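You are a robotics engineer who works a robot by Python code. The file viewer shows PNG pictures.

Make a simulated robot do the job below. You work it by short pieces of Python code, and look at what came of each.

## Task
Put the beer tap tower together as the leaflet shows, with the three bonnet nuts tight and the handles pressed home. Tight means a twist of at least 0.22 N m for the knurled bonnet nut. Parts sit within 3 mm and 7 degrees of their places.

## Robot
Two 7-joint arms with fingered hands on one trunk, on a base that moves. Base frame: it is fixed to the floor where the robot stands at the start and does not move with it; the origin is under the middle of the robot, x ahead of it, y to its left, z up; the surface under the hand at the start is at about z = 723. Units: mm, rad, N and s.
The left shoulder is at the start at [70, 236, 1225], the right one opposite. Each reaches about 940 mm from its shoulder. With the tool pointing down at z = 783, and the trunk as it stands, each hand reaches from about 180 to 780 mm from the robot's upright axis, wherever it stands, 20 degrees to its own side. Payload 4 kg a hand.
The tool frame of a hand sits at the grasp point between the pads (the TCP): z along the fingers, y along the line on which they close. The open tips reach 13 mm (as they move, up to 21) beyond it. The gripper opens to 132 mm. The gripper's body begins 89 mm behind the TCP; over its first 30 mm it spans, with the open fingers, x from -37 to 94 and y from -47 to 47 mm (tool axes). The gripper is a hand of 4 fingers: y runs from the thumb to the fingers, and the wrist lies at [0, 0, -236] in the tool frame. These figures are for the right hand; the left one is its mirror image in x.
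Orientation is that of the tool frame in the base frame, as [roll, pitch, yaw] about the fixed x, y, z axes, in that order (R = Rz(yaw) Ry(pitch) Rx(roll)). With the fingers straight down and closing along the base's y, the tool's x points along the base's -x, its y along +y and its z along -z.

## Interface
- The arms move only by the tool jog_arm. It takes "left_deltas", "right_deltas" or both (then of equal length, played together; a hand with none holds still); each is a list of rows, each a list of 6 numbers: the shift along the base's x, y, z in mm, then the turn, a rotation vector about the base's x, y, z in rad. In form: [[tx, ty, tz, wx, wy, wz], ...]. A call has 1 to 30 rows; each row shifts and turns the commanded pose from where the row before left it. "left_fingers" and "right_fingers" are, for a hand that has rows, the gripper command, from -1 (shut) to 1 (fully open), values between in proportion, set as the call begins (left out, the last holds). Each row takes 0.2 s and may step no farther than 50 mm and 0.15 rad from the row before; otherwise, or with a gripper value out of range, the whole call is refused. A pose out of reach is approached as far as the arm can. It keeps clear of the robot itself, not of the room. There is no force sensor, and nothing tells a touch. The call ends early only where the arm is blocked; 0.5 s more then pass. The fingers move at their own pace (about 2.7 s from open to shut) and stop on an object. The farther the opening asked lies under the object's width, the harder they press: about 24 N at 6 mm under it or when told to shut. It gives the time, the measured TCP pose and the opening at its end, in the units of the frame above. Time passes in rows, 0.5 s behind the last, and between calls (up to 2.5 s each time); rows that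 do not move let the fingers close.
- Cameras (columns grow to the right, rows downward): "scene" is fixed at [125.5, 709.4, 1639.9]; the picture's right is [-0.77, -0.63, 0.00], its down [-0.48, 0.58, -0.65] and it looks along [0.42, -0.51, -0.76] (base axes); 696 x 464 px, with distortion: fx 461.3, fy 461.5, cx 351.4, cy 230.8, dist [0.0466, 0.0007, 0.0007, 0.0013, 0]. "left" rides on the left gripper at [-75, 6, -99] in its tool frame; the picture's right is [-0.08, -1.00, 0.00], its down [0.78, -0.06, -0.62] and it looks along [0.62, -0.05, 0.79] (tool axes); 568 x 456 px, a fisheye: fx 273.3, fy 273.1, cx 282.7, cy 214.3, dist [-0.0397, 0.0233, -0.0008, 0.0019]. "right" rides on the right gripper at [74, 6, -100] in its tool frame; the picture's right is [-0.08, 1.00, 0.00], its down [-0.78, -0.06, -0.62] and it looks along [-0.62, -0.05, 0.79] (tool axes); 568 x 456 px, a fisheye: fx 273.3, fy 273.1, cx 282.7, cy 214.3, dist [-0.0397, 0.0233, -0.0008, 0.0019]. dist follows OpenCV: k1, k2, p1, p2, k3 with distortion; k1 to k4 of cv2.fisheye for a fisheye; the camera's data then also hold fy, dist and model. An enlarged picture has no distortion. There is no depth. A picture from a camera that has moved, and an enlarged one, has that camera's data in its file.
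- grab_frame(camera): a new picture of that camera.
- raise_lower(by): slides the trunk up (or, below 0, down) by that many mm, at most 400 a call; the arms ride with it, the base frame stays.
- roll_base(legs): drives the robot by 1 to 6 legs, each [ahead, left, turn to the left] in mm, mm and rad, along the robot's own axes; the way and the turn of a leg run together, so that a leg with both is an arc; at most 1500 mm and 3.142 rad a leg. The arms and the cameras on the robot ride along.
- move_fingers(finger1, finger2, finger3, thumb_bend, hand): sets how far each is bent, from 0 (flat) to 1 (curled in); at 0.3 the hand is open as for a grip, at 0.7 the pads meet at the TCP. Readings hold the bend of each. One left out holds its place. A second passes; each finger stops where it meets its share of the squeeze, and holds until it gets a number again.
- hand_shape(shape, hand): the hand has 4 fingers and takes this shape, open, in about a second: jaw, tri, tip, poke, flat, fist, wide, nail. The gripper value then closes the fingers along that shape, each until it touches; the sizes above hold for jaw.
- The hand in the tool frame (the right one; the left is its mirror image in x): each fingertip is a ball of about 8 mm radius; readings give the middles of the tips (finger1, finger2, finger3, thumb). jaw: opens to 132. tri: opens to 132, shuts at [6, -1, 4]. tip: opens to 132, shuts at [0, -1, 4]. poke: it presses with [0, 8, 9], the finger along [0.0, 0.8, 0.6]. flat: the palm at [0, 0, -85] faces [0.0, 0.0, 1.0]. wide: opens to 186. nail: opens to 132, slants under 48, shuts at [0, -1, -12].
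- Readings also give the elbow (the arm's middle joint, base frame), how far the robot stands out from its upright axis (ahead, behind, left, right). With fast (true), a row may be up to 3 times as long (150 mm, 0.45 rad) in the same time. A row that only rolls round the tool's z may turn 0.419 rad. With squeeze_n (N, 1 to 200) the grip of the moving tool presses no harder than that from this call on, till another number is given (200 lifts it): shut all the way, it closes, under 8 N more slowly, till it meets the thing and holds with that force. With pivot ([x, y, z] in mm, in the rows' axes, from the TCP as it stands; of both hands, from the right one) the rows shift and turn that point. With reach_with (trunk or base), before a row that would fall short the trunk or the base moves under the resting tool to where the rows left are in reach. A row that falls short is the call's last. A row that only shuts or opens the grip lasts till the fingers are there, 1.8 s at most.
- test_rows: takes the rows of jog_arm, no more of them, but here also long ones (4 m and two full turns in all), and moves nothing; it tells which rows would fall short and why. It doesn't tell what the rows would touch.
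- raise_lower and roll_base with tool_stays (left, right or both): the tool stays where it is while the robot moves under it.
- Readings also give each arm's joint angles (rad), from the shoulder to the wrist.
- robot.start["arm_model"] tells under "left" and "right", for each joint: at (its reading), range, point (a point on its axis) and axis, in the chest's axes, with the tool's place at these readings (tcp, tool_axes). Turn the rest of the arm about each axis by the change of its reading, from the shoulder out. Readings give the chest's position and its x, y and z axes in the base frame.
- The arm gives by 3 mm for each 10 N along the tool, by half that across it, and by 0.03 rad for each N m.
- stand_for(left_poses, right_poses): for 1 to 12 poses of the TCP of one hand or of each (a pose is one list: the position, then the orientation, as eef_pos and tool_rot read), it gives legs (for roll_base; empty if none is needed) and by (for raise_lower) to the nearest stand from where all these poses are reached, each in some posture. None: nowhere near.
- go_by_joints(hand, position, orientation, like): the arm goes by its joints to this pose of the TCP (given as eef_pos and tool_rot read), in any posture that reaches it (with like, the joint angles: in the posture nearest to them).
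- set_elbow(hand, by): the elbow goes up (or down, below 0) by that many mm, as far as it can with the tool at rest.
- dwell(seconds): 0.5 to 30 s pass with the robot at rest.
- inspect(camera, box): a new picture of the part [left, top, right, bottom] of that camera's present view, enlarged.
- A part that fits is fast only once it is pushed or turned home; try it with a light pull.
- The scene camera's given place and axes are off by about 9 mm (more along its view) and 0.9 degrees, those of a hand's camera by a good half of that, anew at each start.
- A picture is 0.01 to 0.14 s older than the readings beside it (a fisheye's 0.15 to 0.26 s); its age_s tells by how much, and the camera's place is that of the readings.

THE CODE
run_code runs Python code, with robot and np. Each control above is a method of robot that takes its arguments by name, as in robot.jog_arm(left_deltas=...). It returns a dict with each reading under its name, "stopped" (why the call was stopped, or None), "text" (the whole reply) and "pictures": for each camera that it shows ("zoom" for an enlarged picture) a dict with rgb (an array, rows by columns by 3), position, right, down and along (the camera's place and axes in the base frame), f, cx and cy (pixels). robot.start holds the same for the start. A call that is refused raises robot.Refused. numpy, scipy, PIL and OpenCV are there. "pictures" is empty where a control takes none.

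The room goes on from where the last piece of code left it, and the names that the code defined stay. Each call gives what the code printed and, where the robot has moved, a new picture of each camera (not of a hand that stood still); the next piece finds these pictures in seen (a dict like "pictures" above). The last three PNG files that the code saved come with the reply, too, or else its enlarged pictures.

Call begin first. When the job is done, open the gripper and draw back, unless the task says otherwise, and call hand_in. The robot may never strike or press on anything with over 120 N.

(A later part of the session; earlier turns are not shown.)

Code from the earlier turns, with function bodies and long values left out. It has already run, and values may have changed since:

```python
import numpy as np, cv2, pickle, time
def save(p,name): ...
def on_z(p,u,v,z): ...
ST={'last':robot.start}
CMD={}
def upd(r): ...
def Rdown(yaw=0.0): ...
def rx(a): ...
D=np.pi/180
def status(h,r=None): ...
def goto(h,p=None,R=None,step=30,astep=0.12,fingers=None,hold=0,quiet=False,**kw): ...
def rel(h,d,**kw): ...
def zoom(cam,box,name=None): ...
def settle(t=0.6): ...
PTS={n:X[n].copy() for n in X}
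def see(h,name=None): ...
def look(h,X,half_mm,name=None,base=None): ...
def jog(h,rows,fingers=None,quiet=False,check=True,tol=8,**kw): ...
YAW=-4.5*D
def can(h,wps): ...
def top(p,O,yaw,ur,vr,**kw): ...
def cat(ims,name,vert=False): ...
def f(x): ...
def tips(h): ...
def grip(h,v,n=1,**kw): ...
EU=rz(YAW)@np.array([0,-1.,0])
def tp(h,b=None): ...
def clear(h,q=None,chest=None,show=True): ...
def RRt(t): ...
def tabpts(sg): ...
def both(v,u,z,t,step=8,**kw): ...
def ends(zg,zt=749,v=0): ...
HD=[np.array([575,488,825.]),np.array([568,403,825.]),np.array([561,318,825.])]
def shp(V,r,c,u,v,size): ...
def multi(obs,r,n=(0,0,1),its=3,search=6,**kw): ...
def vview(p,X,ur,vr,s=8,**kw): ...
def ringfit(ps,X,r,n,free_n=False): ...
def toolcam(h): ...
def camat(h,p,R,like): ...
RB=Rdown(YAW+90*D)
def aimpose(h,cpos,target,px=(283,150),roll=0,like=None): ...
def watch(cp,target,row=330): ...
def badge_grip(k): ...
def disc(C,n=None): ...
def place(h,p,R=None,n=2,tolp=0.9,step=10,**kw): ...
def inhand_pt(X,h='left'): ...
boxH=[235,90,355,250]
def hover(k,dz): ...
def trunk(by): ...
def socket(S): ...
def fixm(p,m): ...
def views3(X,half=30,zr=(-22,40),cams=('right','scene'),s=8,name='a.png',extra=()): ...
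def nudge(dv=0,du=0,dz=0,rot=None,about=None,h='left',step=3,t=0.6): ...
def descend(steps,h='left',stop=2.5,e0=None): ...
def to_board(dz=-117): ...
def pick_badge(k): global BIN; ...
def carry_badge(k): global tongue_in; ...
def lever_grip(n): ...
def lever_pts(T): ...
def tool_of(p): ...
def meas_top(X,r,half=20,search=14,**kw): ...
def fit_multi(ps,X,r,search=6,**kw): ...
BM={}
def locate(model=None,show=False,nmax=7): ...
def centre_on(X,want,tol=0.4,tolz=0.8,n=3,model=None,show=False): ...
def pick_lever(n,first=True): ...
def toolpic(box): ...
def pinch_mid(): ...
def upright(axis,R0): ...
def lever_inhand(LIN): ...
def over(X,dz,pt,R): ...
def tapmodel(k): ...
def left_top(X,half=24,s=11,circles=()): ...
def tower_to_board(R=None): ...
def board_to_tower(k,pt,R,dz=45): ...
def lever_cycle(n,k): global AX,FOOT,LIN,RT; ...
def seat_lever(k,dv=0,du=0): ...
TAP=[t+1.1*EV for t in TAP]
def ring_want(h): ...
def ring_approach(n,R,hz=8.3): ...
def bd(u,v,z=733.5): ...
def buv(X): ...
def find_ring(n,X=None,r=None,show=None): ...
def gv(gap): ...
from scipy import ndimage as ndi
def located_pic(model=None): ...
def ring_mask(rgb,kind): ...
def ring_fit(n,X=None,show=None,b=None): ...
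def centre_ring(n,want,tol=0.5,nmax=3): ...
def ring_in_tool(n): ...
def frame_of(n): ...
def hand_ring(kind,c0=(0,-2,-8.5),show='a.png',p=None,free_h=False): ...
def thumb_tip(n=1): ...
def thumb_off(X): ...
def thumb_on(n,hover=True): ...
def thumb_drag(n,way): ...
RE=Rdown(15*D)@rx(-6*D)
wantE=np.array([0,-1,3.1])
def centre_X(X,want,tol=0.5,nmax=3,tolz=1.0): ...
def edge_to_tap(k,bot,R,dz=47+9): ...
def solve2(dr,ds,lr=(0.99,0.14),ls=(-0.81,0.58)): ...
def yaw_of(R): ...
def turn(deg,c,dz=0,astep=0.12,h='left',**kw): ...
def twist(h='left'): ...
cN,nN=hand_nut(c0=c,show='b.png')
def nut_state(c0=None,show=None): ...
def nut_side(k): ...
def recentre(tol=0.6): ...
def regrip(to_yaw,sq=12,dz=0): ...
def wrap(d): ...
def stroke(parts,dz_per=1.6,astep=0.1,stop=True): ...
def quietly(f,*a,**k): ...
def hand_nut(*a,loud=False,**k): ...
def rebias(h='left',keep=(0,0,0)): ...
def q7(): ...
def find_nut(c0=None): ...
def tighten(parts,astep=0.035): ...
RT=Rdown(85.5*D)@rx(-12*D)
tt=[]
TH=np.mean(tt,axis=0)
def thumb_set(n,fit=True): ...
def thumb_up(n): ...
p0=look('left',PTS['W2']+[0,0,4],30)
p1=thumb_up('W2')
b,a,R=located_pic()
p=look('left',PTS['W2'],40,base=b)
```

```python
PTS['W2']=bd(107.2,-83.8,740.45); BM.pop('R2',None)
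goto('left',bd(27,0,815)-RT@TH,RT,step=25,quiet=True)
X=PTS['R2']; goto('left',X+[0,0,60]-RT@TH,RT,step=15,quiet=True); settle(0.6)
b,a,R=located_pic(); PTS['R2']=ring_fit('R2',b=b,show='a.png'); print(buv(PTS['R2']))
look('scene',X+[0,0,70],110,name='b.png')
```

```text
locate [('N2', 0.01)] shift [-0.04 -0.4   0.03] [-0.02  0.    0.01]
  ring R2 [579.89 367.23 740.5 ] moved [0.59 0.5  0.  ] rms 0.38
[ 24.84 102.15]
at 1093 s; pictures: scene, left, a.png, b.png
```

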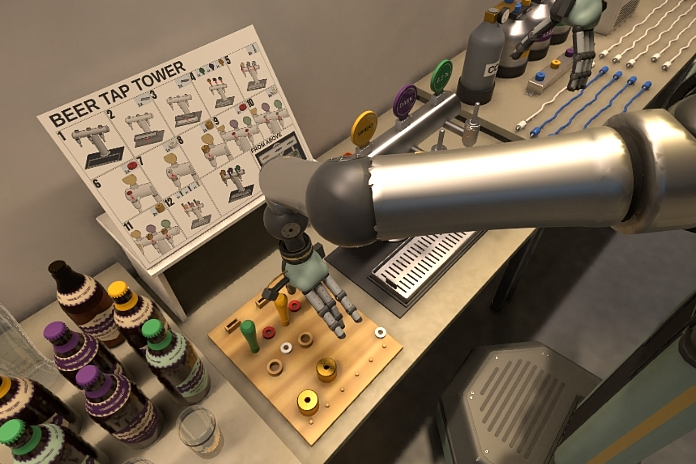

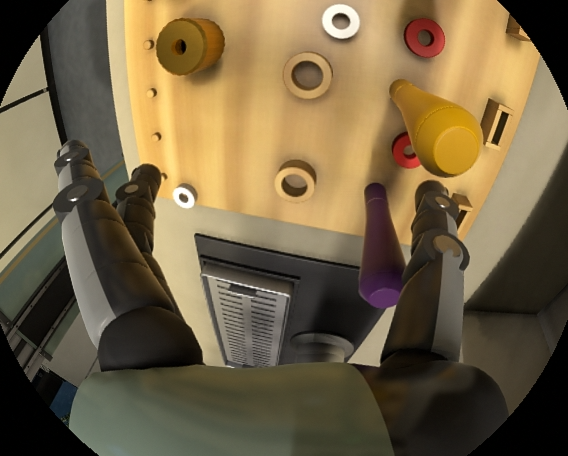

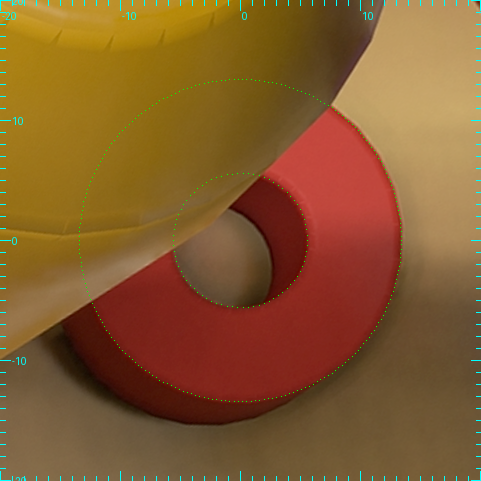

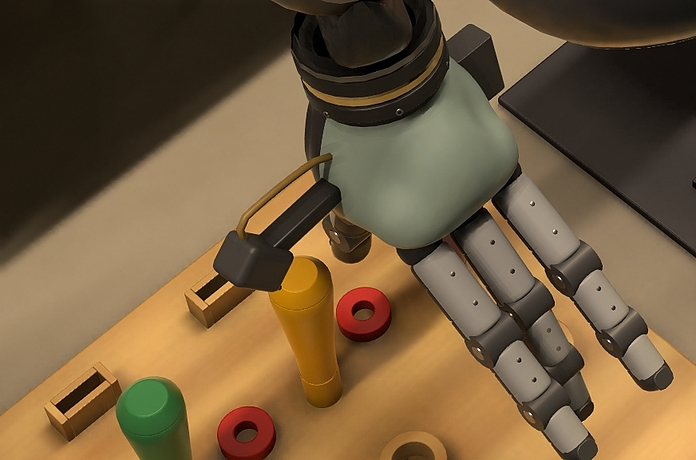

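```python
X=PTS['R2']
place('left',X+[0,0,17]-RT@TH,RT,n=0,step=8); d=thumb_off(X)
p1=look('scene',HD[1],60); p2=see('left')
p3=look('right',np.array([560,350,820.]),90)
cat([p1,p3],'a.png')
```

```text
left placed [507.12 373.4  776.92] err [ 0.06  0.44 -0.51] rot [-0.    0.    0.33] cmd off [-0.02  0.46  1.03]
  locate [('N2', 0.0)] shift [ 0.04  0.05 -0.04] [ 0. -0. -0.]
  thumb ball from ring top: u -1.0 v 0.1 z 16.4 cmd z 778.5 true z 776.8 [0.2, -76.4, 3.9]
at 1096 s; pictures: scene, left, a.png
```

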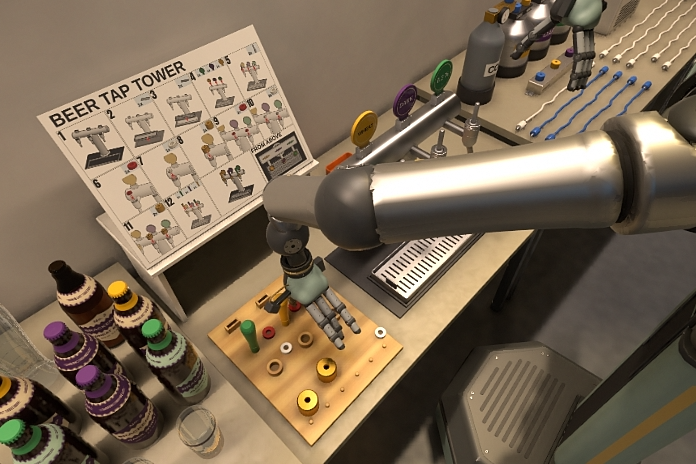

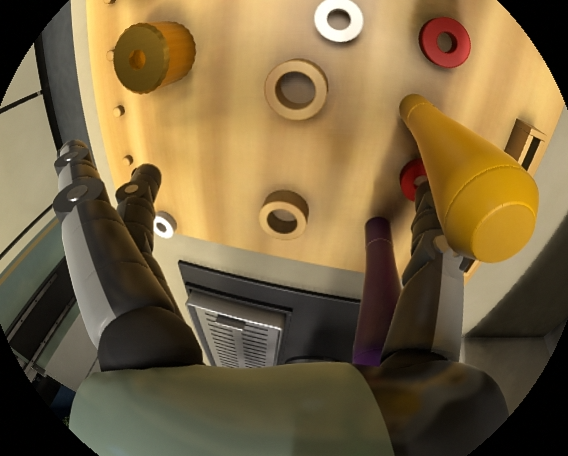

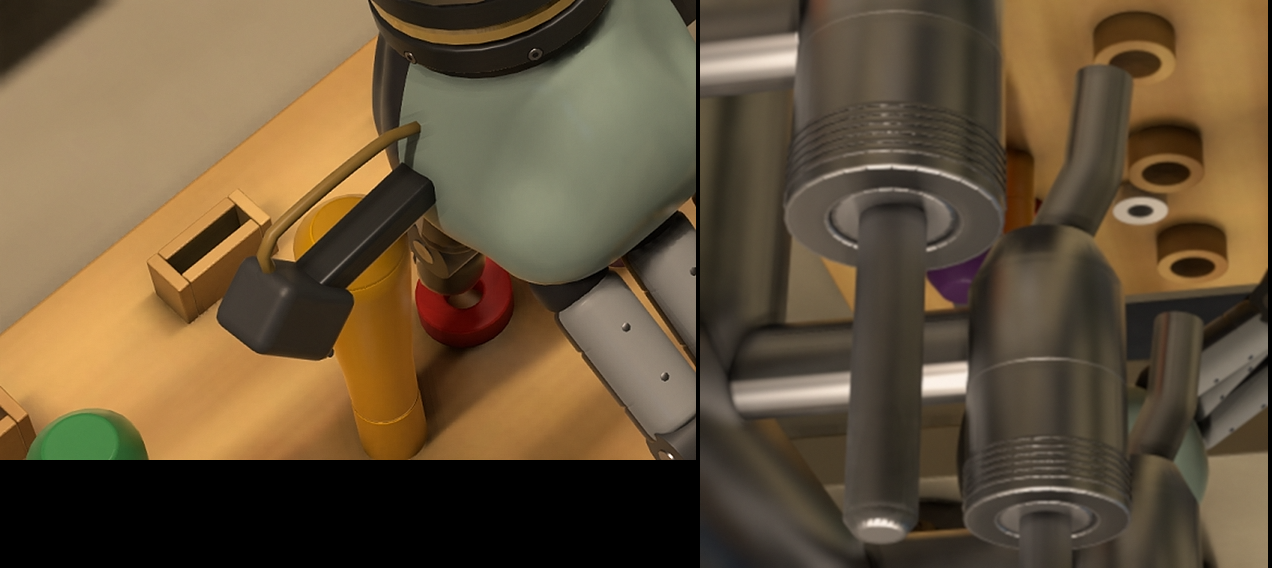

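```python
a,R=tp('left'); print([R.T@(np.array(h_)-a) for h_ in HD])
rel('left',-0.85*(d-[0,0,11.5]),step=3,quiet=True); settle(0.5); d=thumb_off(X)
rel('left',[-0.6*d[0],-0.6*d[1],-(d[2]-8.6)],step=2.5,quiet=True); settle(0.5); d=thumb_off(X)
rel('left',[0,0,-2.2],quiet=True); settle(0.5); d=thumb_off(X)
thumb_drag('R2',[(26,50)]); thumb_off(PTS['R2']); p0=look('left',PTS['R2']+[0,0,4],30); save(p0,'a.png')
```

```text
[array([-124.15,  -43.97,  -71.05]), array([-39.1 , -43.28, -70.93]), array([ 45.87, -42.65, -70.8 ])]
  locate [('N2', 0.01)] shift [ 0.14 -0.25 -0.12] [-0.01 -0.01  0.01]
  thumb ball from ring top: u -0.8 v -0.6 z 12.2 cmd z 774.3 true z 772.7 [0.2, -76.4, 3.9]
  locate: nothing seen
  thumb ball from ring top: u 1.1 v 0.1 z 8.0 cmd z 770.7 true z 768.5 [0.2, -76.4, 3.9]
  locate: nothing seen
  thumb ball from ring top: u 1.8 v 0.2 z 7.7 cmd z 768.5 true z 768.0 [0.0, -76.0, 3.1]
  locate [('N2', 0.02), ('W1', 0.01)] shift [ 0.29 -0.6  -0.49] [-0.02 -0.01  0.  ]
  thumb ball from ring top: u 0.7 v -0.2 z 6.6 cmd z 768.5 true z 766.6 [-0.2, -75.5, 3.4]
at 1102 s; pictures: scene, left, a.png
```

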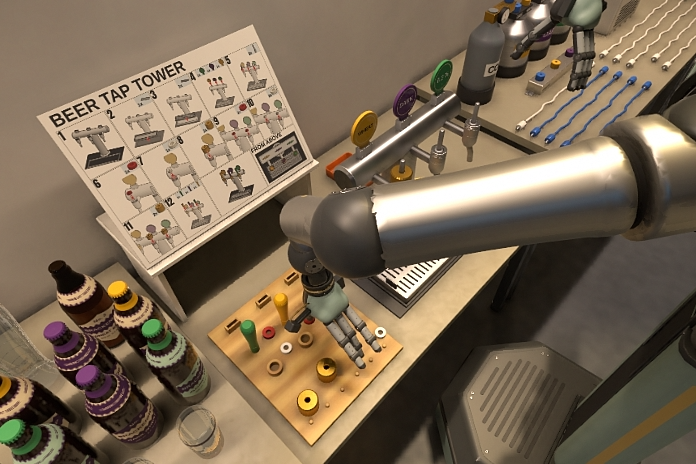

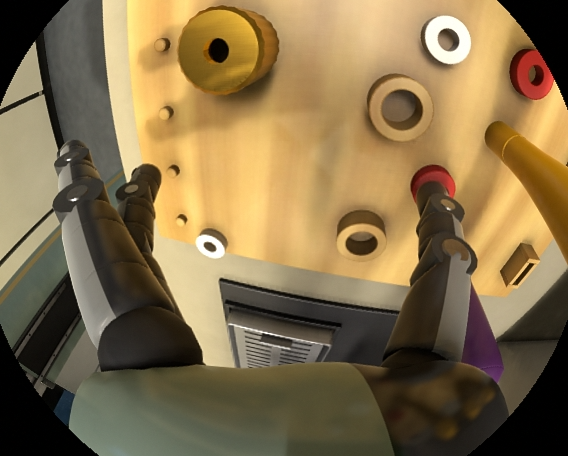

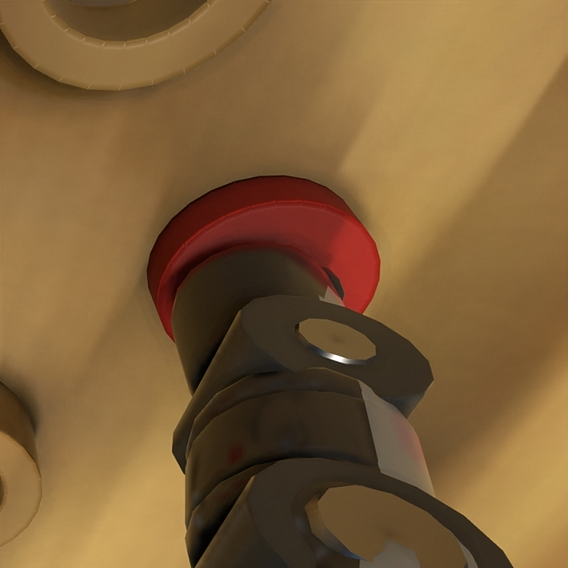

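```python
thumb_drag('R2',[(27,0),(48,-18),(111.5,-18)]); thumb_off(PTS['R2']); p1=thumb_up('R2')
b,a,R=located_pic(); PTS['R2']=ring_fit('R2',b=b,show='b.png'); print('R2',buv(PTS['R2']))
BM.pop('W1',None)
rel('left',[0,0,15],quiet=True)
goto('left',bd(-55,-10,815)-RT@TH,RT,step=25,quiet=True)
thumb_set('W1')
thumb_drag('W1',[(-56,-3),(-36,-18)]); thumb_off(PTS['W1']); p0=look('left',PTS['W1']+[0,0,4],30); save(p0,'a.png')
```

```text
locate: nothing seen
  thumb ball from ring top: u 1.6 v -1.0 z 8.4 cmd z 768.5 true z 768.7 [0.1, -74.1, 3.7]
  locate: nothing seen
  ring R2 [454.16 293.52 740.5 ] moved [0.85 3.27 0.  ] rms 0.04
R2 [108.18 -17.41]
  locate [('N1', 0.01), ('N2', 0.02)] shift [ 0.75 -0.09  0.14] [-0.01 -0.03  0.03]
  ring W1 [520.94 452.88 740.44] moved [-0.98  0.48  0.  ] rms 0.10
left placed [447.79 457.65 774.9 ] err [-0.32 -0.97 -0.46] rot [0.03 0.03 0.25] cmd off [ 0.16 -0.76  1.48]
  locate [('N1', 0.03), ('N2', 0.03)] shift [ 0.17  0.13 -0.28] [ 0.03 -0.01  0.03]
  thumb ball from ring top: u 0.4 v -0.1 z 14.2 cmd z 776.8 true z 774.6 [0.0, -76.0, 2.8]
  locate [('N1', 0.03), ('H1', 0.04), ('N2', 0.03)] shift [ 0.42 -0.27 -1.  ] [-0.01  0.    0.06]
  thumb ball from ring top: u -0.0 v 0.4 z 12.1 cmd z 774.6 true z 772.5 [0.0, -76.0, 2.8]
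  locate [('N1', 0.01), ('H1', 0.05), ('N2', 0.05)] shift [ 0.08 -0.29 -0.53] [-0.    0.02  0.12]
  thumb ball from ring top: u 0.3 v -0.0 z 8.5 cmd z 771.1 true z 769.0 [0.0, -76.0, 2.8]
  locate [('N1', 0.05), ('N2', 0.05)] shift [-0.28 -0.13 -0.34] [0.03 0.01 0.05]
  thumb ball from ring top: u -0.6 v 0.4 z 7.0 cmd z 769.1 true z 767.4 [-0.3, -76.0, 3.3]
  locate [('N2', 0.01)] shift [ 0.06 -0.28  0.19] [-0.02 -0.    0.  ]
  thumb ball from ring top: u -0.0 v 0.2 z 8.1 cmd z 769.1 true z 768.5 [-1.1, -76.8, 3.7]
at 1125 s; pictures: scene, left, b.png, a.png
```

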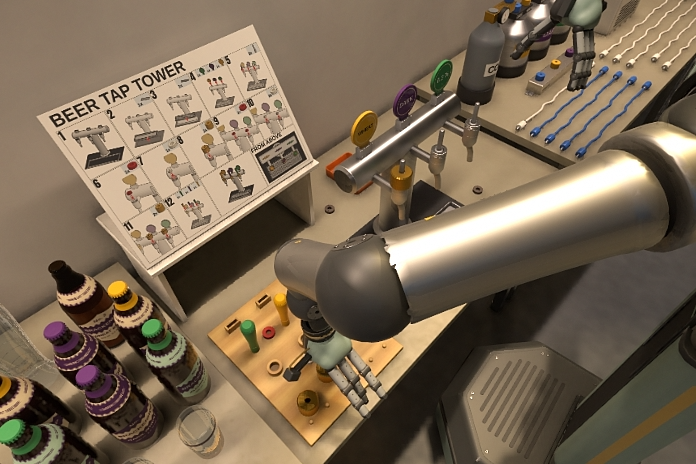

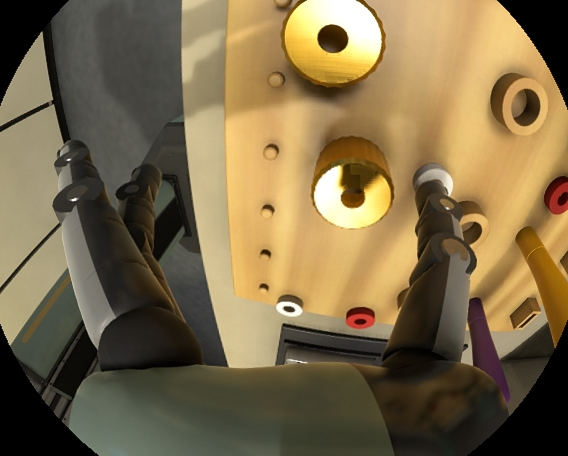

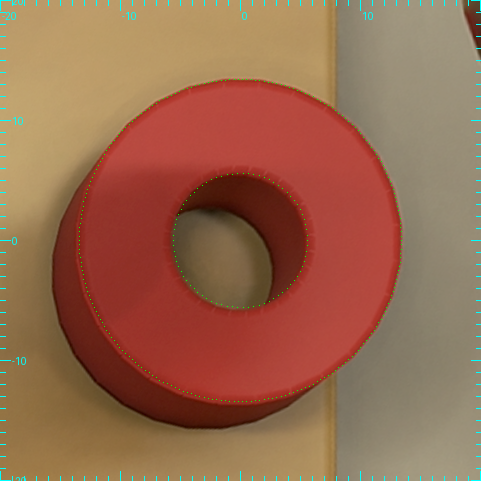

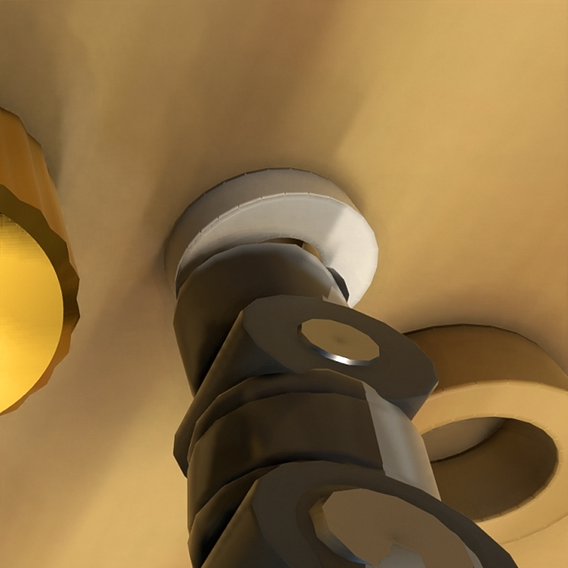

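```python
rel('left',[0,0,-1.2],quiet=True)
thumb_drag('W1',[(10,-20),(55,-51),(111.5,-51)]); thumb_off(PTS['W1']); p1=thumb_up('W1')
b,a,R=located_pic(); PTS['W1']=ring_fit('W1',X=PTS['W1']-2*EU,b=b,show='b.png'); print('W1',buv(PTS['W1']))
BM.pop('R1',None)
rel('left',[0,0,15],quiet=True)
goto('left',bd(-57,0,815)-RT@TH,RT,step=25,quiet=True)
X=PTS['R1']; goto('left',bd(-57.5,55,800)-RT@TH,RT,step=15,quiet=True); settle(0.6)
b,a,R=located_pic(); PTS['R1']=ring_fit('R1',b=b,show='a.png'); print(buv(PTS['R1']))
```

```text
locate: nothing seen
  thumb ball from ring top: u -0.3 v 1.1 z 8.1 cmd z 767.9 true z 767.9 [-0.3, -74.9, 3.7]
  locate: nothing seen
  ring W1 [422.94 296.98 740.44] moved [2.37 2.14 0.  ] rms 0.08
W1 [107.18 -48.8 ]
  locate [('N2', 0.0)] shift [-0.09 -0.15  0.12] [-0.01  0.01  0.  ]
  ring R1 [577.84 450.12 740.5 ] moved [0.84 0.09 0.  ] rms 0.05
[-57.64  93.61]
at 1140 s; pictures: scene, left, b.png, a.png
```

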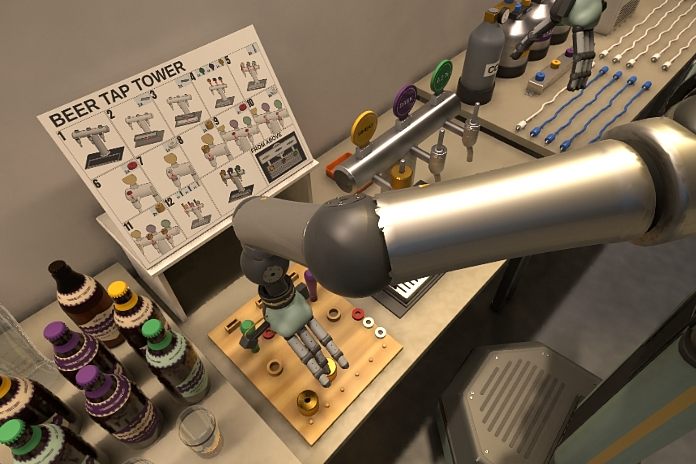

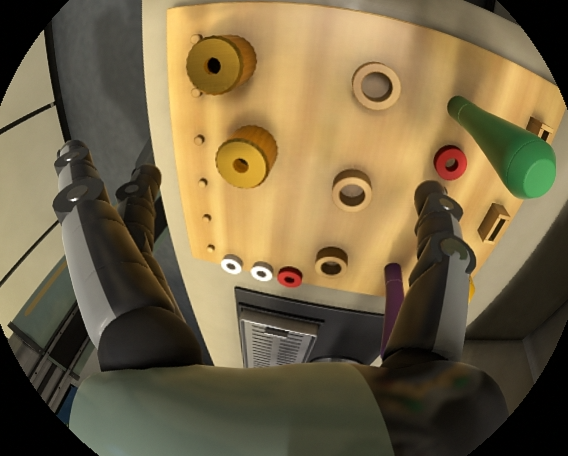

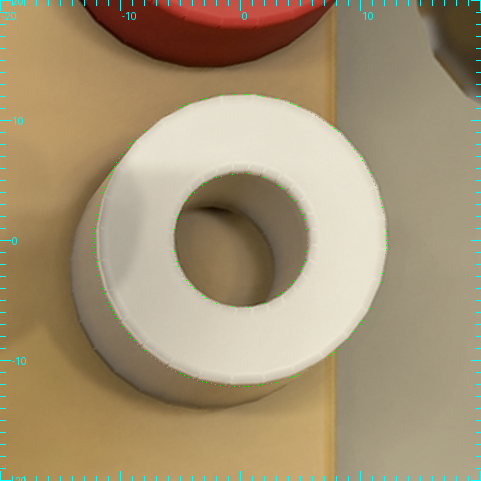

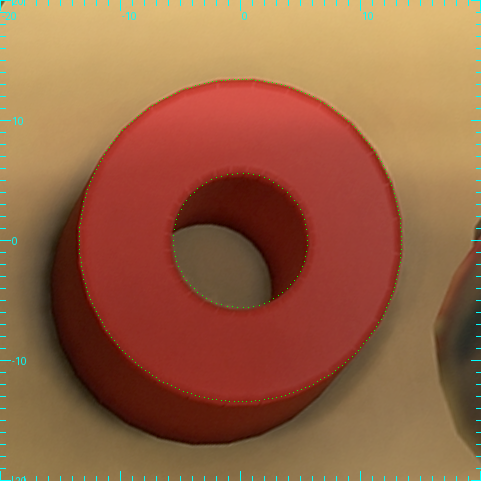

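```python
X=PTS['R1']
goto('left',X+[0,0,45]-RT@TH,RT,step=10,quiet=True)
thumb_set('R1',fit=False); rel('left',[0,0,-0.8],quiet=True)
thumb_drag('R1',[(-57,40)]); thumb_off(PTS['R1']); p0=look('left',PTS['R1']+[0,0,4],30)
thumb_drag('R1',[(-56,-3),(-36,-18),(30,-18)]); thumb_off(PTS['R1']); p1=thumb_up('R1')
b,a,R=located_pic(); PTS['R1']=ring_fit('R1',X=PTS['R1']-2*EU,b=b,show='b.png'); print('R1',buv(PTS['R1'])); cat([p0,p1],'a.png')
```

```text
left placed [504.92 456.66 774.73] err [-0.1   0.8  -0.69] rot [-0.01  0.07  0.26] cmd off [-0.66  0.19  0.59]
  locate [('N1', 0.03), ('N2', 0.03)] shift [ 0.02 -0.27 -0.11] [0.02 0.   0.04]
  thumb ball from ring top: u -0.9 v -0.2 z 14.1 cmd z 776.0 true z 774.6 [-0.3, -74.9, 3.7]
  locate [('N1', 0.03), ('N2', 0.03)] shift [ 0.11 -0.03 -0.1 ] [ 0.02 -0.    0.03]
  thumb ball from ring top: u -0.2 v 0.5 z 11.7 cmd z 773.8 true z 772.2 [-0.3, -74.9, 3.7]
  locate: nothing seen
  thumb ball from ring top: u -0.7 v 1.0 z 9.2 cmd z 770.7 true z 769.7 [-0.3, -74.9, 3.7]
  locate: nothing seen
  thumb ball from ring top: u -0.4 v 1.0 z 7.2 cmd z 768.7 true z 767.4 [0.1, -75.5, 4.2]
  locate [('N1', 0.02), ('N2', 0.02)] shift [-0.09  0.53 -0.11] [0.03 0.   0.01]
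  thumb ball from ring top: u 0.1 v 0.9 z 7.0 cmd z 767.9 true z 767.3 [0.2, -74.9, 4.6]
  locate: nothing seen
  thumb ball from ring top: u 1.6 v 1.5 z 6.6 cmd z 767.9 true z 767.1 [-0.4, -75.8, 4.1]
  locate [('N2', 0.0)] shift [-0.12  0.14 -0.02] [0.01 0.01 0.  ]
  ring R1 [456.62 372.5  740.5 ] moved [-3.23 -1.    0.  ] rms 0.69
R1 [ 29.25 -21.15]
at 1158 s; pictures: scene, left, b.png, a.png
```

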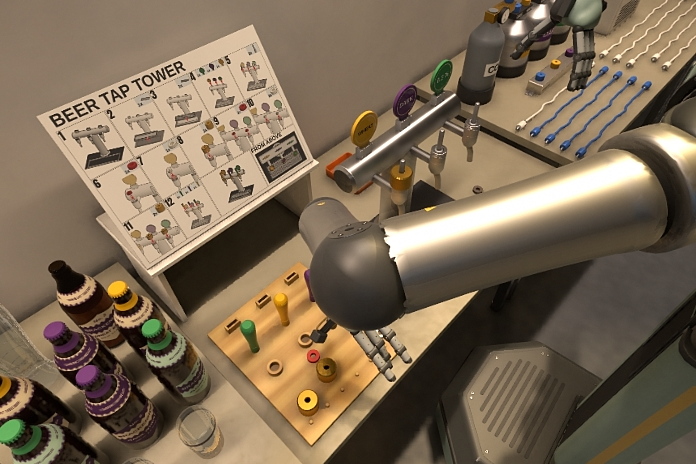

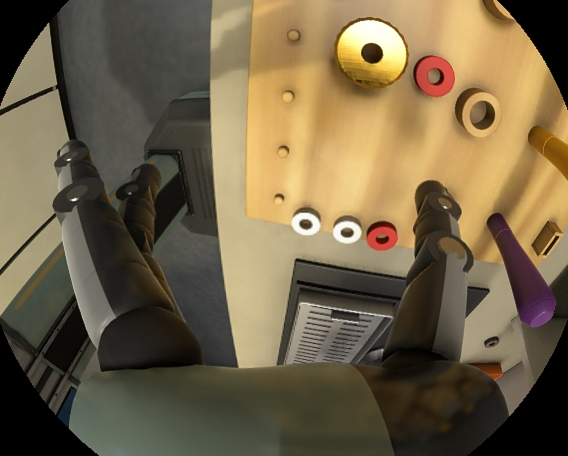

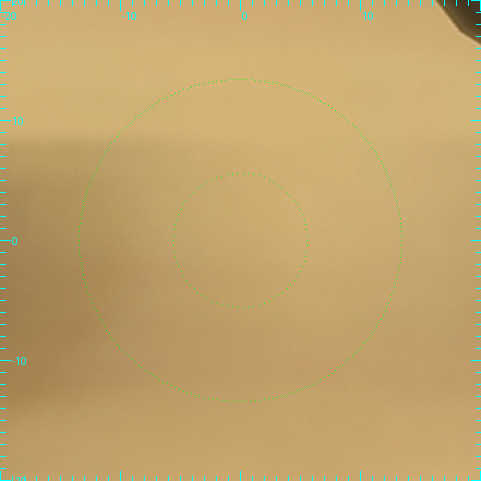

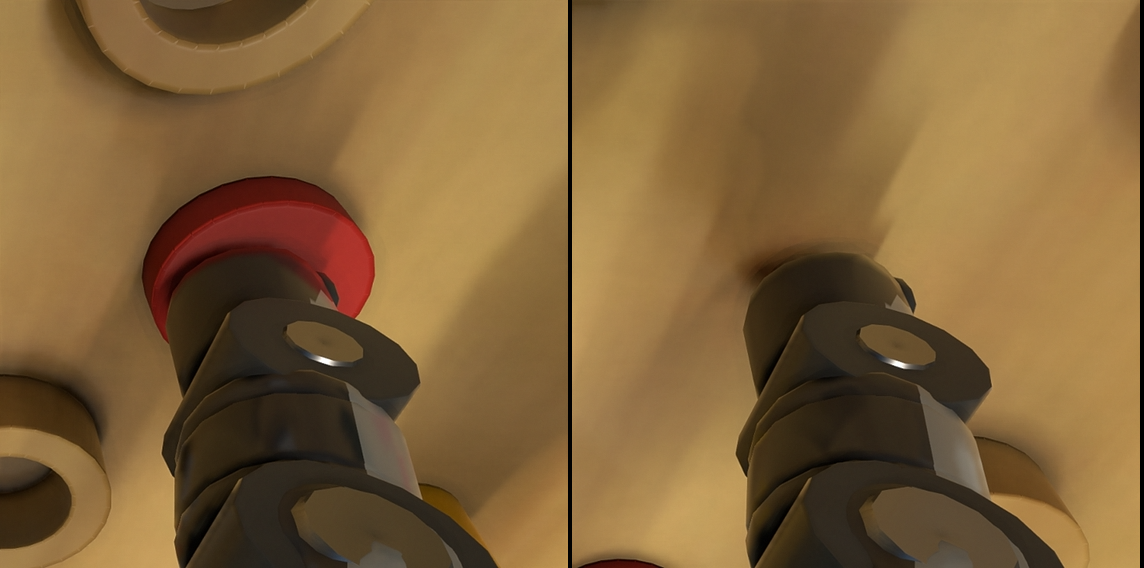

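```python
b,a,R=located_pic(); X=on_z(b,434,76,740.5); PTS['R1']=ring_fit('R1',X=X,b=b); print(buv(PTS['R1']))
def edge_hover(n,gap):
    gp=PTS[n]-RE@wantE
    if CMD['left'][0][2]<830: rel('left',[0,0,835-CMD['left'][0][2]],step=20,quiet=True)
    goto('left',gp+[0,0,90],RE,fingers=gv(gap),quiet=True,squeeze_n=12); goto('left',gp+[0,0,30],RE,step=20,quiet=True); settle(0.6)
    rebias(); 
    b,a,R=located_pic(); PTS[n]=ring_fit(n,b=b)
    gp=PTS[n]-RE@wantE; place('left',gp+[0,0,11],RE,n=0,step=12)
    for i,hz in enumerate((9,3.5)):
        b,a,R=located_pic(); c=ring_fit(n,b=b,show='b.png'); t=R.T@(c-a); e=t-(wantE+RE.T@[0,0,-hz]); print('  in tool',t)
        if np.abs(e[:2]).max()>5: raise RuntimeError('far off')
        w=R@e; rel('left',[0.85*w[0],0.85*w[1],w[2]],step=3,quiet=True); settle(0.5)
    PTS[n]=c
def ring_t(n):
    b,a,R=located_pic(); c=quietly(ring_fit,n,b=b); t=R.T@(c-a); print('  in tool',t,'z %.1f cmd %.1f'%(a[2],CMD['left'][0][2])); return t
edge_hover('R2',38); t=ring_t('R2'); save(zoom('left',boxH),'a.png')
```

```text
locate [('N2', 0.0)] shift [-0.12  0.14 -0.02] [0.01 0.01 0.  ]
  ring R1 [465.55 429.99 740.5 ] moved [ 1.48 -0.43  0.  ] rms 0.04
[-28.76 -16.76]
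rebiased [455.07 292.88 771.43]
  locate [('N2', 0.0)] shift [-0.02  0.05  0.08] [ 0.01  0.   -0.  ]
  ring R2 [453.98 294.23 740.5 ] moved [-0.18  0.71  0.  ] rms 0.04
left placed [455.03 294.65 756.29] err [ 1.23 -0.23  1.6 ] rot [0.14 0.29 0.3 ] cmd off [ 0.02  0.   -0.  ]
  locate: nothing seen
  ring R2 [454.25 293.88 740.5 ] moved [ 0.27 -0.35  0.  ] rms 0.06
  in tool [ 0.88 -2.34 15.64]
  locate: nothing seen
  ring R2 [454.38 292.92 740.5 ] moved [ 0.4  -1.31  0.  ] rms 0.04
  in tool [-0.78 -2.34 12.44]
  locate: nothing seen
  in tool [-0.33 -1.93  6.35] z 747.0 cmd 745.1
at 1168 s; pictures: scene, left, b.png, a.png
```

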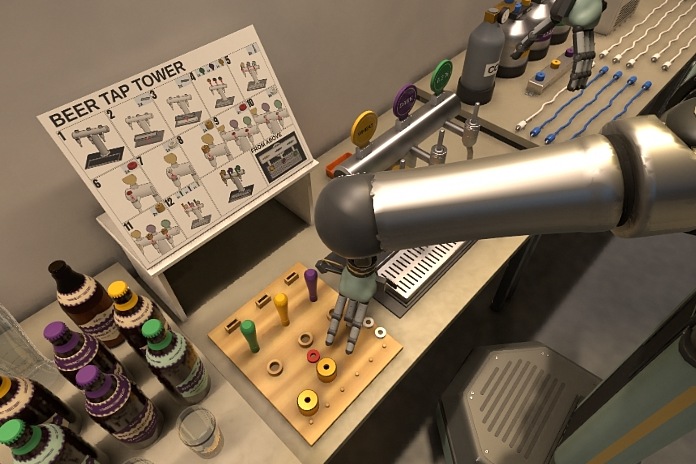

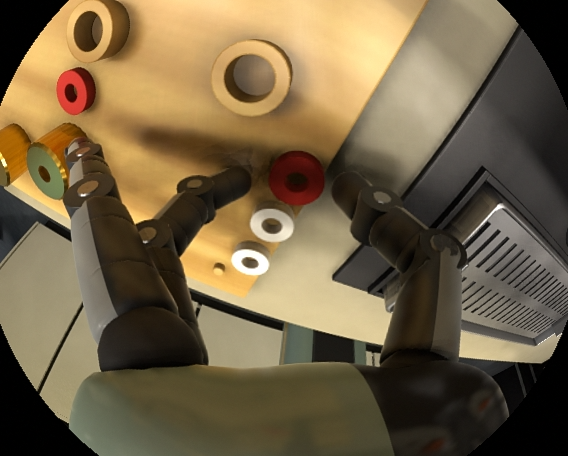

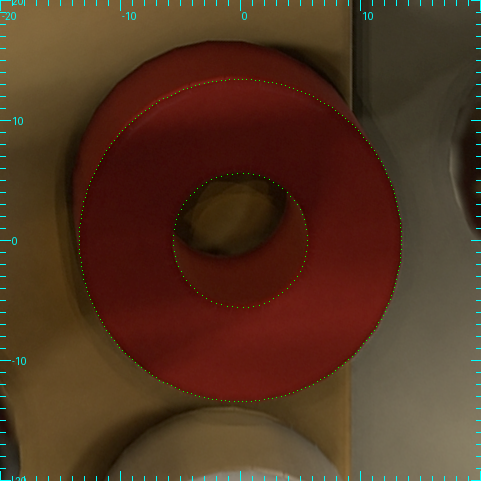

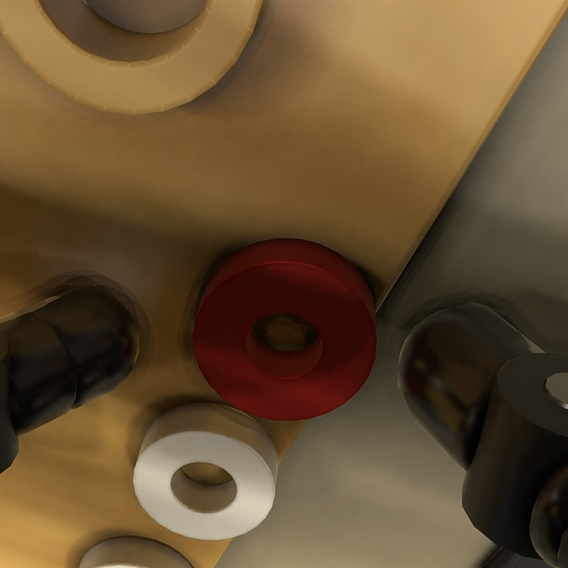

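```python
def edge_close(n,t,sq=7):
    rel('left',[0,0,-(t[2]-3.1-1.0)],step=2.5,quiet=True); settle(0.5); t=ring_t(n)
    for i in range(4):
        z0=zoom('left',boxH); rel('left',[0,0,-0.9],quiet=True); settle(0.5); z1=zoom('left',boxH)
        g0,g1=[cv2.cvtColor(np.asarray(z['rgb']).astype(np.uint8),cv2.COLOR_RGB2GRAY).astype(np.float32)[0:240,100:500] for z in (z0,z1)]
        sh=cv2.phaseCorrelate(ndi.gaussian_filter(g0,2),ndi.gaussian_filter(g1,2),cv2.createHanningWindow((400,240),cv2.CV_32F))[0]; t=ring_t(n); print('   picture shift',np.round(sh,1))
        if sh[1]<1.2 and t[2]<4.2 or t[2]<2.2: break
    rel('left',[0,0,0.5],quiet=True)
    grip('left',-1,n=2,squeeze_n=sq); tips('left'); z0=zoom('left',boxH)
    rel('left',[0,0,16],step=8,quiet=True); settle(0.5); tips('left'); z1=zoom('left',boxH)
    jog('left',[[0,0,8,0,0,0],[0,0,-8,0,0,0],[8,0,0,0,0,0],[-8,0,0,0,0,0]],quiet=True)
    settle(1); tips('left'); z2=zoom('left',boxH); cat([z0,z1,z2],'a.png')
edge_close('R2',t)
c,n=hand_ring('R',c0=(0,0,3.1),show='b.png')
```

```text
locate: nothing seen
  in tool [-1.06 -1.95  3.63] z 744.3 cmd 742.9
  locate: nothing seen
  in tool [-0.15 -1.38  3.17] z 743.8 cmd 742.0
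   picture shift [-5.6  8. ]
  locate: nothing seen
  in tool [ 0.78 -1.7   3.79] z 744.5 cmd 741.1
   picture shift [1.1 0.6]
tip gap 24.4 bend [0.07, 0.64, 0.04, 0.63] [[-22.6, 95.7, -7.3], [-0.3, 18.8, 4.9], [23.0, 99.4, -9.7], [0.2, -21.8, 2.9]]
tip gap 22.4 bend [0.24, 0.64, 0.16, 0.63] [[-23.1, 79.5, 2.3], [-0.3, 18.8, 4.9], [23.0, 86.9, -0.5], [-0.2, -20.4, 3.3]]
tip gap 22.5 bend [0.26, 0.64, 0.16, 0.63] [[-23.7, 78.6, 4.3], [-0.3, 18.8, 4.9], [23.0, 86.9, -0.5], [-0.2, -20.4, 3.3]]
  held ring top [-0.92  0.55  3.14] axis tilt deg [ 0.53 -7.28] h 8.25 rms 0.082
at 1177 s; pictures: scene, left, a.png, b.png
```

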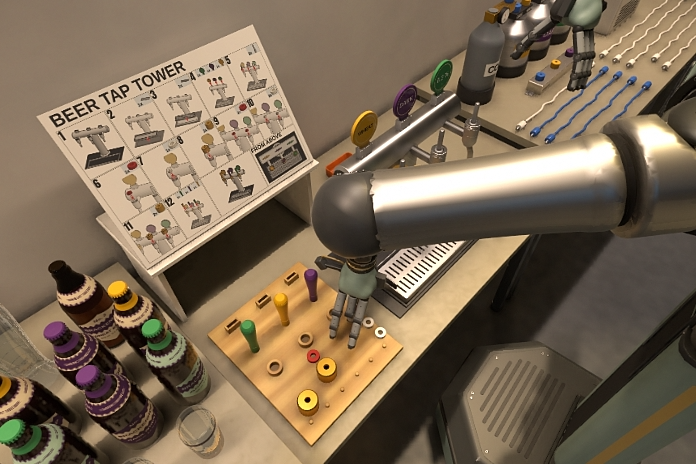

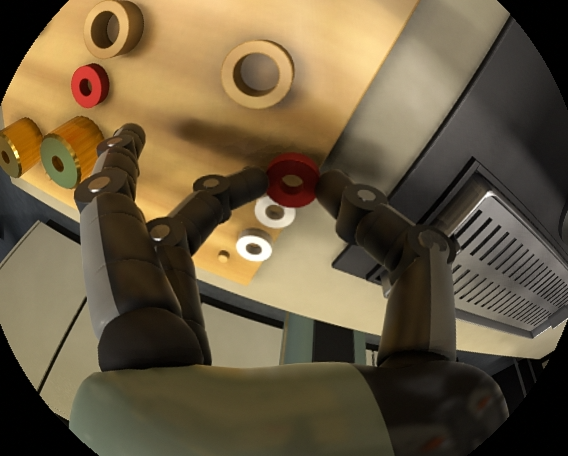

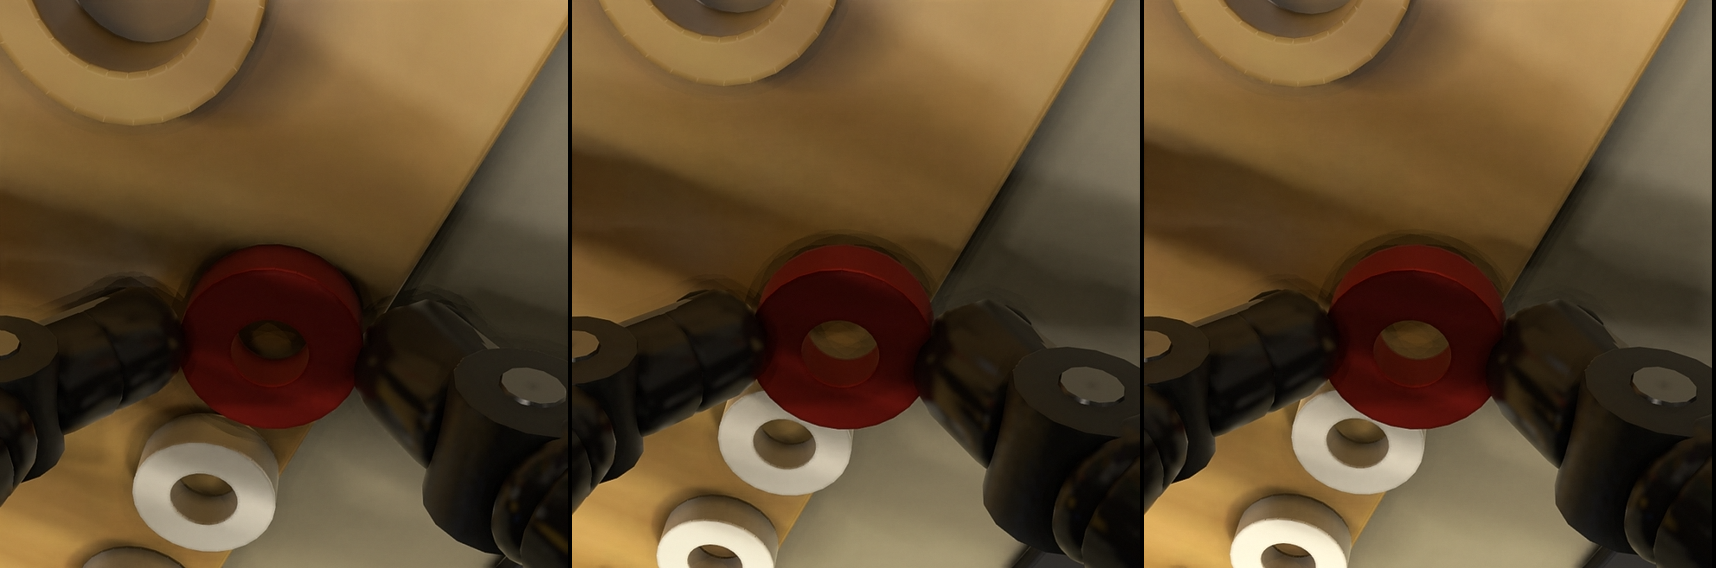

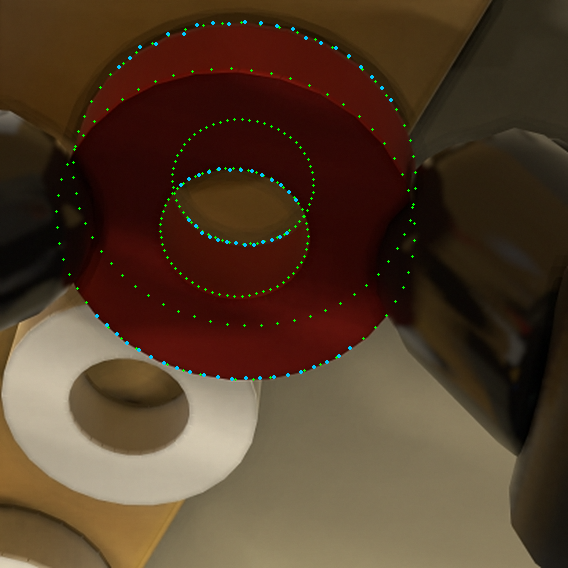

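```python
bot=c+8.25*n; Rr=upright(n,RB)
edge_to_tap(1,bot,Rr); clear('left')
c,n=hand_ring('R',c0=c,show=None); print('axis in base',(tp('left')[1]@n)/D)
views3(TAP[1]+[0,0,47],half=22,zr=(-14,28),s=12)
```

```text
left t 1189.4 pos [ 451.1   35.8 1107.4] err [-2.16  0.6   0.91] roterr(deg) [-0.06  0.07 -0.06] gap 22.8 q [ 2.1   0.24 -1.98  1.84 -1.19  0.54 -0.08] stop None
tip gap 22.8 bend [0.26, 0.63, 0.16, 0.63] [[-23.7, 78.6, 4.3], [-0.3, 18.8, 4.9], [23.0, 86.9, -0.5], [-0.2, -18.9, 3.1]]
  clear left [(65, 'hand', 'badge1'), (87, 'cam', 'badge0'), (90, 'hand', 'tap1')] elbow [ 375.  286. 1504.]
  held ring top [-1.02  1.53  3.21] axis tilt deg [  0.24 -11.1 ] h 8.25 rms 0.037
axis in base [  3.66  -0.03 -57.18]
right right = v 0.98 u 0.18 elev 15
scene right = v -0.86 u 0.51 elev 37
at 1189 s; pictures: scene, left, a.png
```

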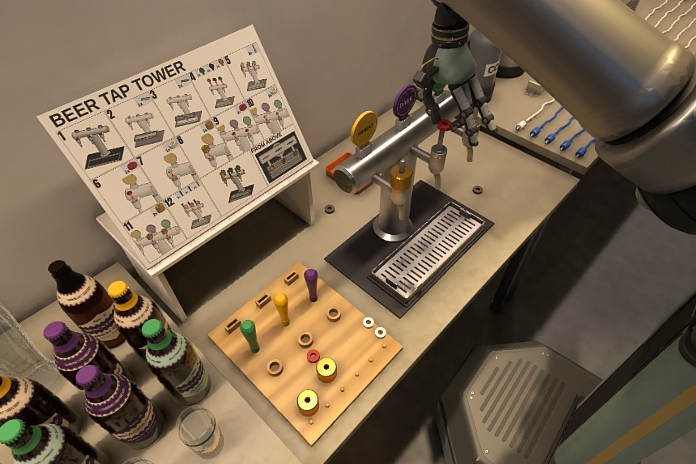

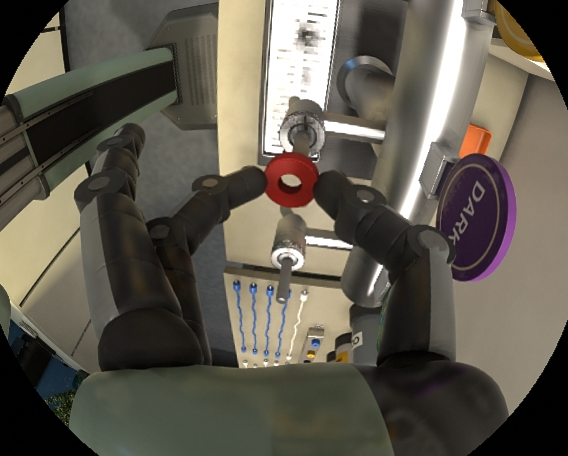

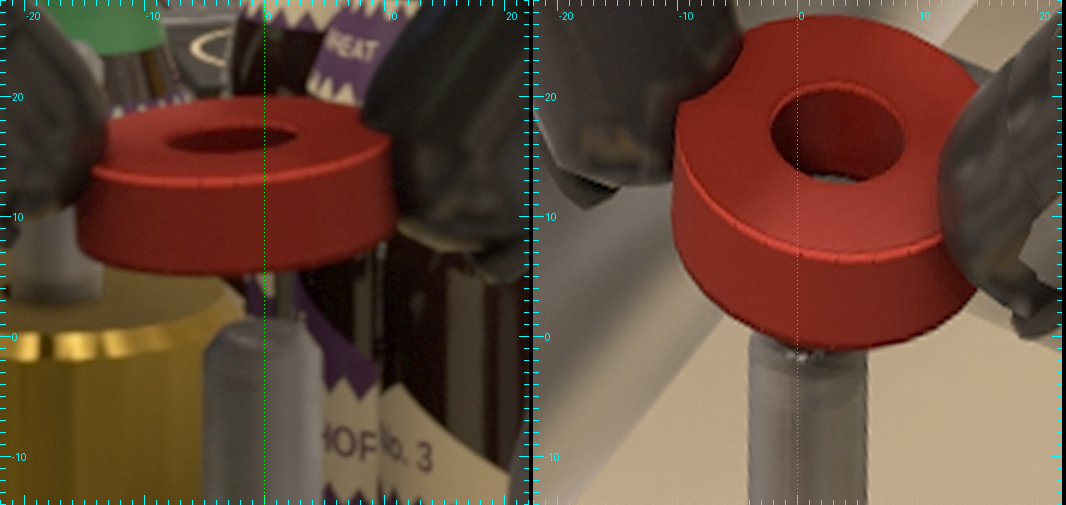

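```python
LAT={0:((0.99,0.14),(-0.81,0.58)),1:((0.98,0.18),(-0.86,0.51))}
dv,du=solve2(-2.1,2.05,*LAT[1]); bot=c+8.25*n
nudge(dv,du,-4,rot=[0,3.0,0],about=bot)
views3(TAP[1]+[0,0,47],half=20,zr=(-14,22),s=13)
```

```text
part is off by v -2.20 u 0.31
left t 1190.8 pos [ 455.4   35.9 1103.9] err [-0.67  0.57  1.5 ] roterr(deg) [ 0.12 -0.01  0.42] gap 22.8 q [ 2.08  0.22 -2.    1.78 -1.2   0.6  -0.12] stop None
right right = v 0.98 u 0.18 elev 15
scene right = v -0.86 u 0.51 elev 37
at 1191 s; pictures: scene, left, a.png
```

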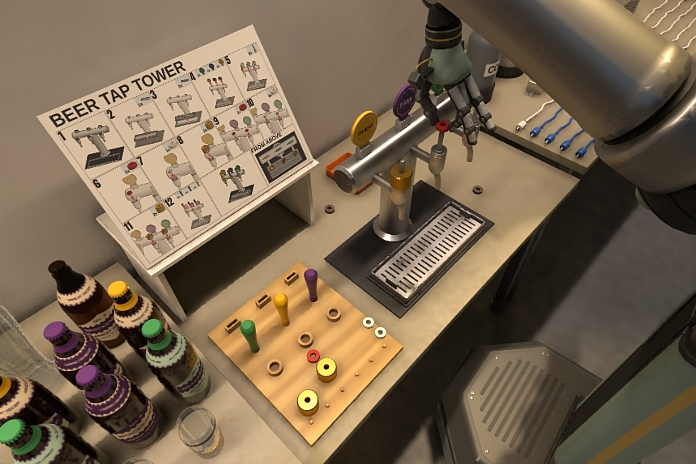

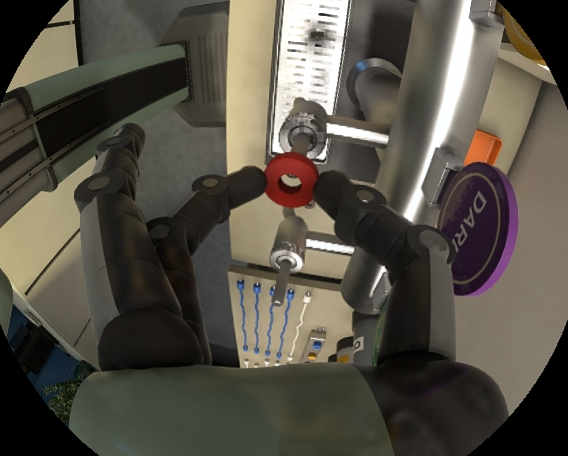

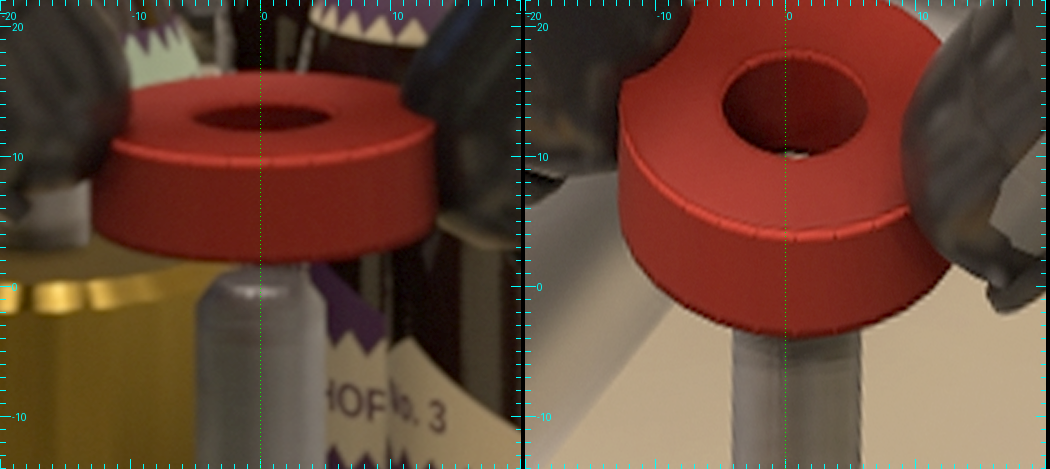

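```python
nudge(-0.3,0,-1)
if not descend([4,4,5]):
    descend([11,11,10])
tips('left'); clear('left')
views3(TAP[1]+[0,0,0],half=26,zr=(-16,26),s=10)
```

```text
left t 1191.9 pos [ 453.5   36.3 1103.1] err [-2.27  0.94  1.7 ] roterr(deg) [ 0.12 -0.01  0.42] gap 21.6 q [ 2.08  0.22 -2.    1.78 -1.2   0.59 -0.12] stop None
  z 1099.2 lag 0.1 xy err [-0.48 -0.32] gap 21.6
  z 1095.1 lag -0.1 xy err [-1.61 -0.83] gap 21.6
  z 1090.0 lag -0.2 xy err [-0.7   0.47] gap 21.6
  z 1078.5 lag -0.4 xy err [-0.69 -0.  ] gap 20.7
  z 1068.3 lag 0.4 xy err [-0.67  1.21] gap 20.6
  z 1058.6 lag 0.6 xy err [-0.87  1.12] gap 19.1
tip gap 19.1 bend [0.26, 0.65, 0.16, 0.64] [[-23.7, 78.6, 4.3], [0.7, 16.5, 4.9], [23.0, 86.9, -0.5], [-0.2, -16.6, 2.1]]
  clear left [(21, 'hand', 'badge1'), (42, 'hand', 'tap1'), (49, 'cam', 'badge0')] elbow [ 391.  278. 1471.]
right right = v 0.98 u 0.19 elev 21
scene right = v -0.86 u 0.51 elev 39
at 1201 s; pictures: scene, left, a.png
```

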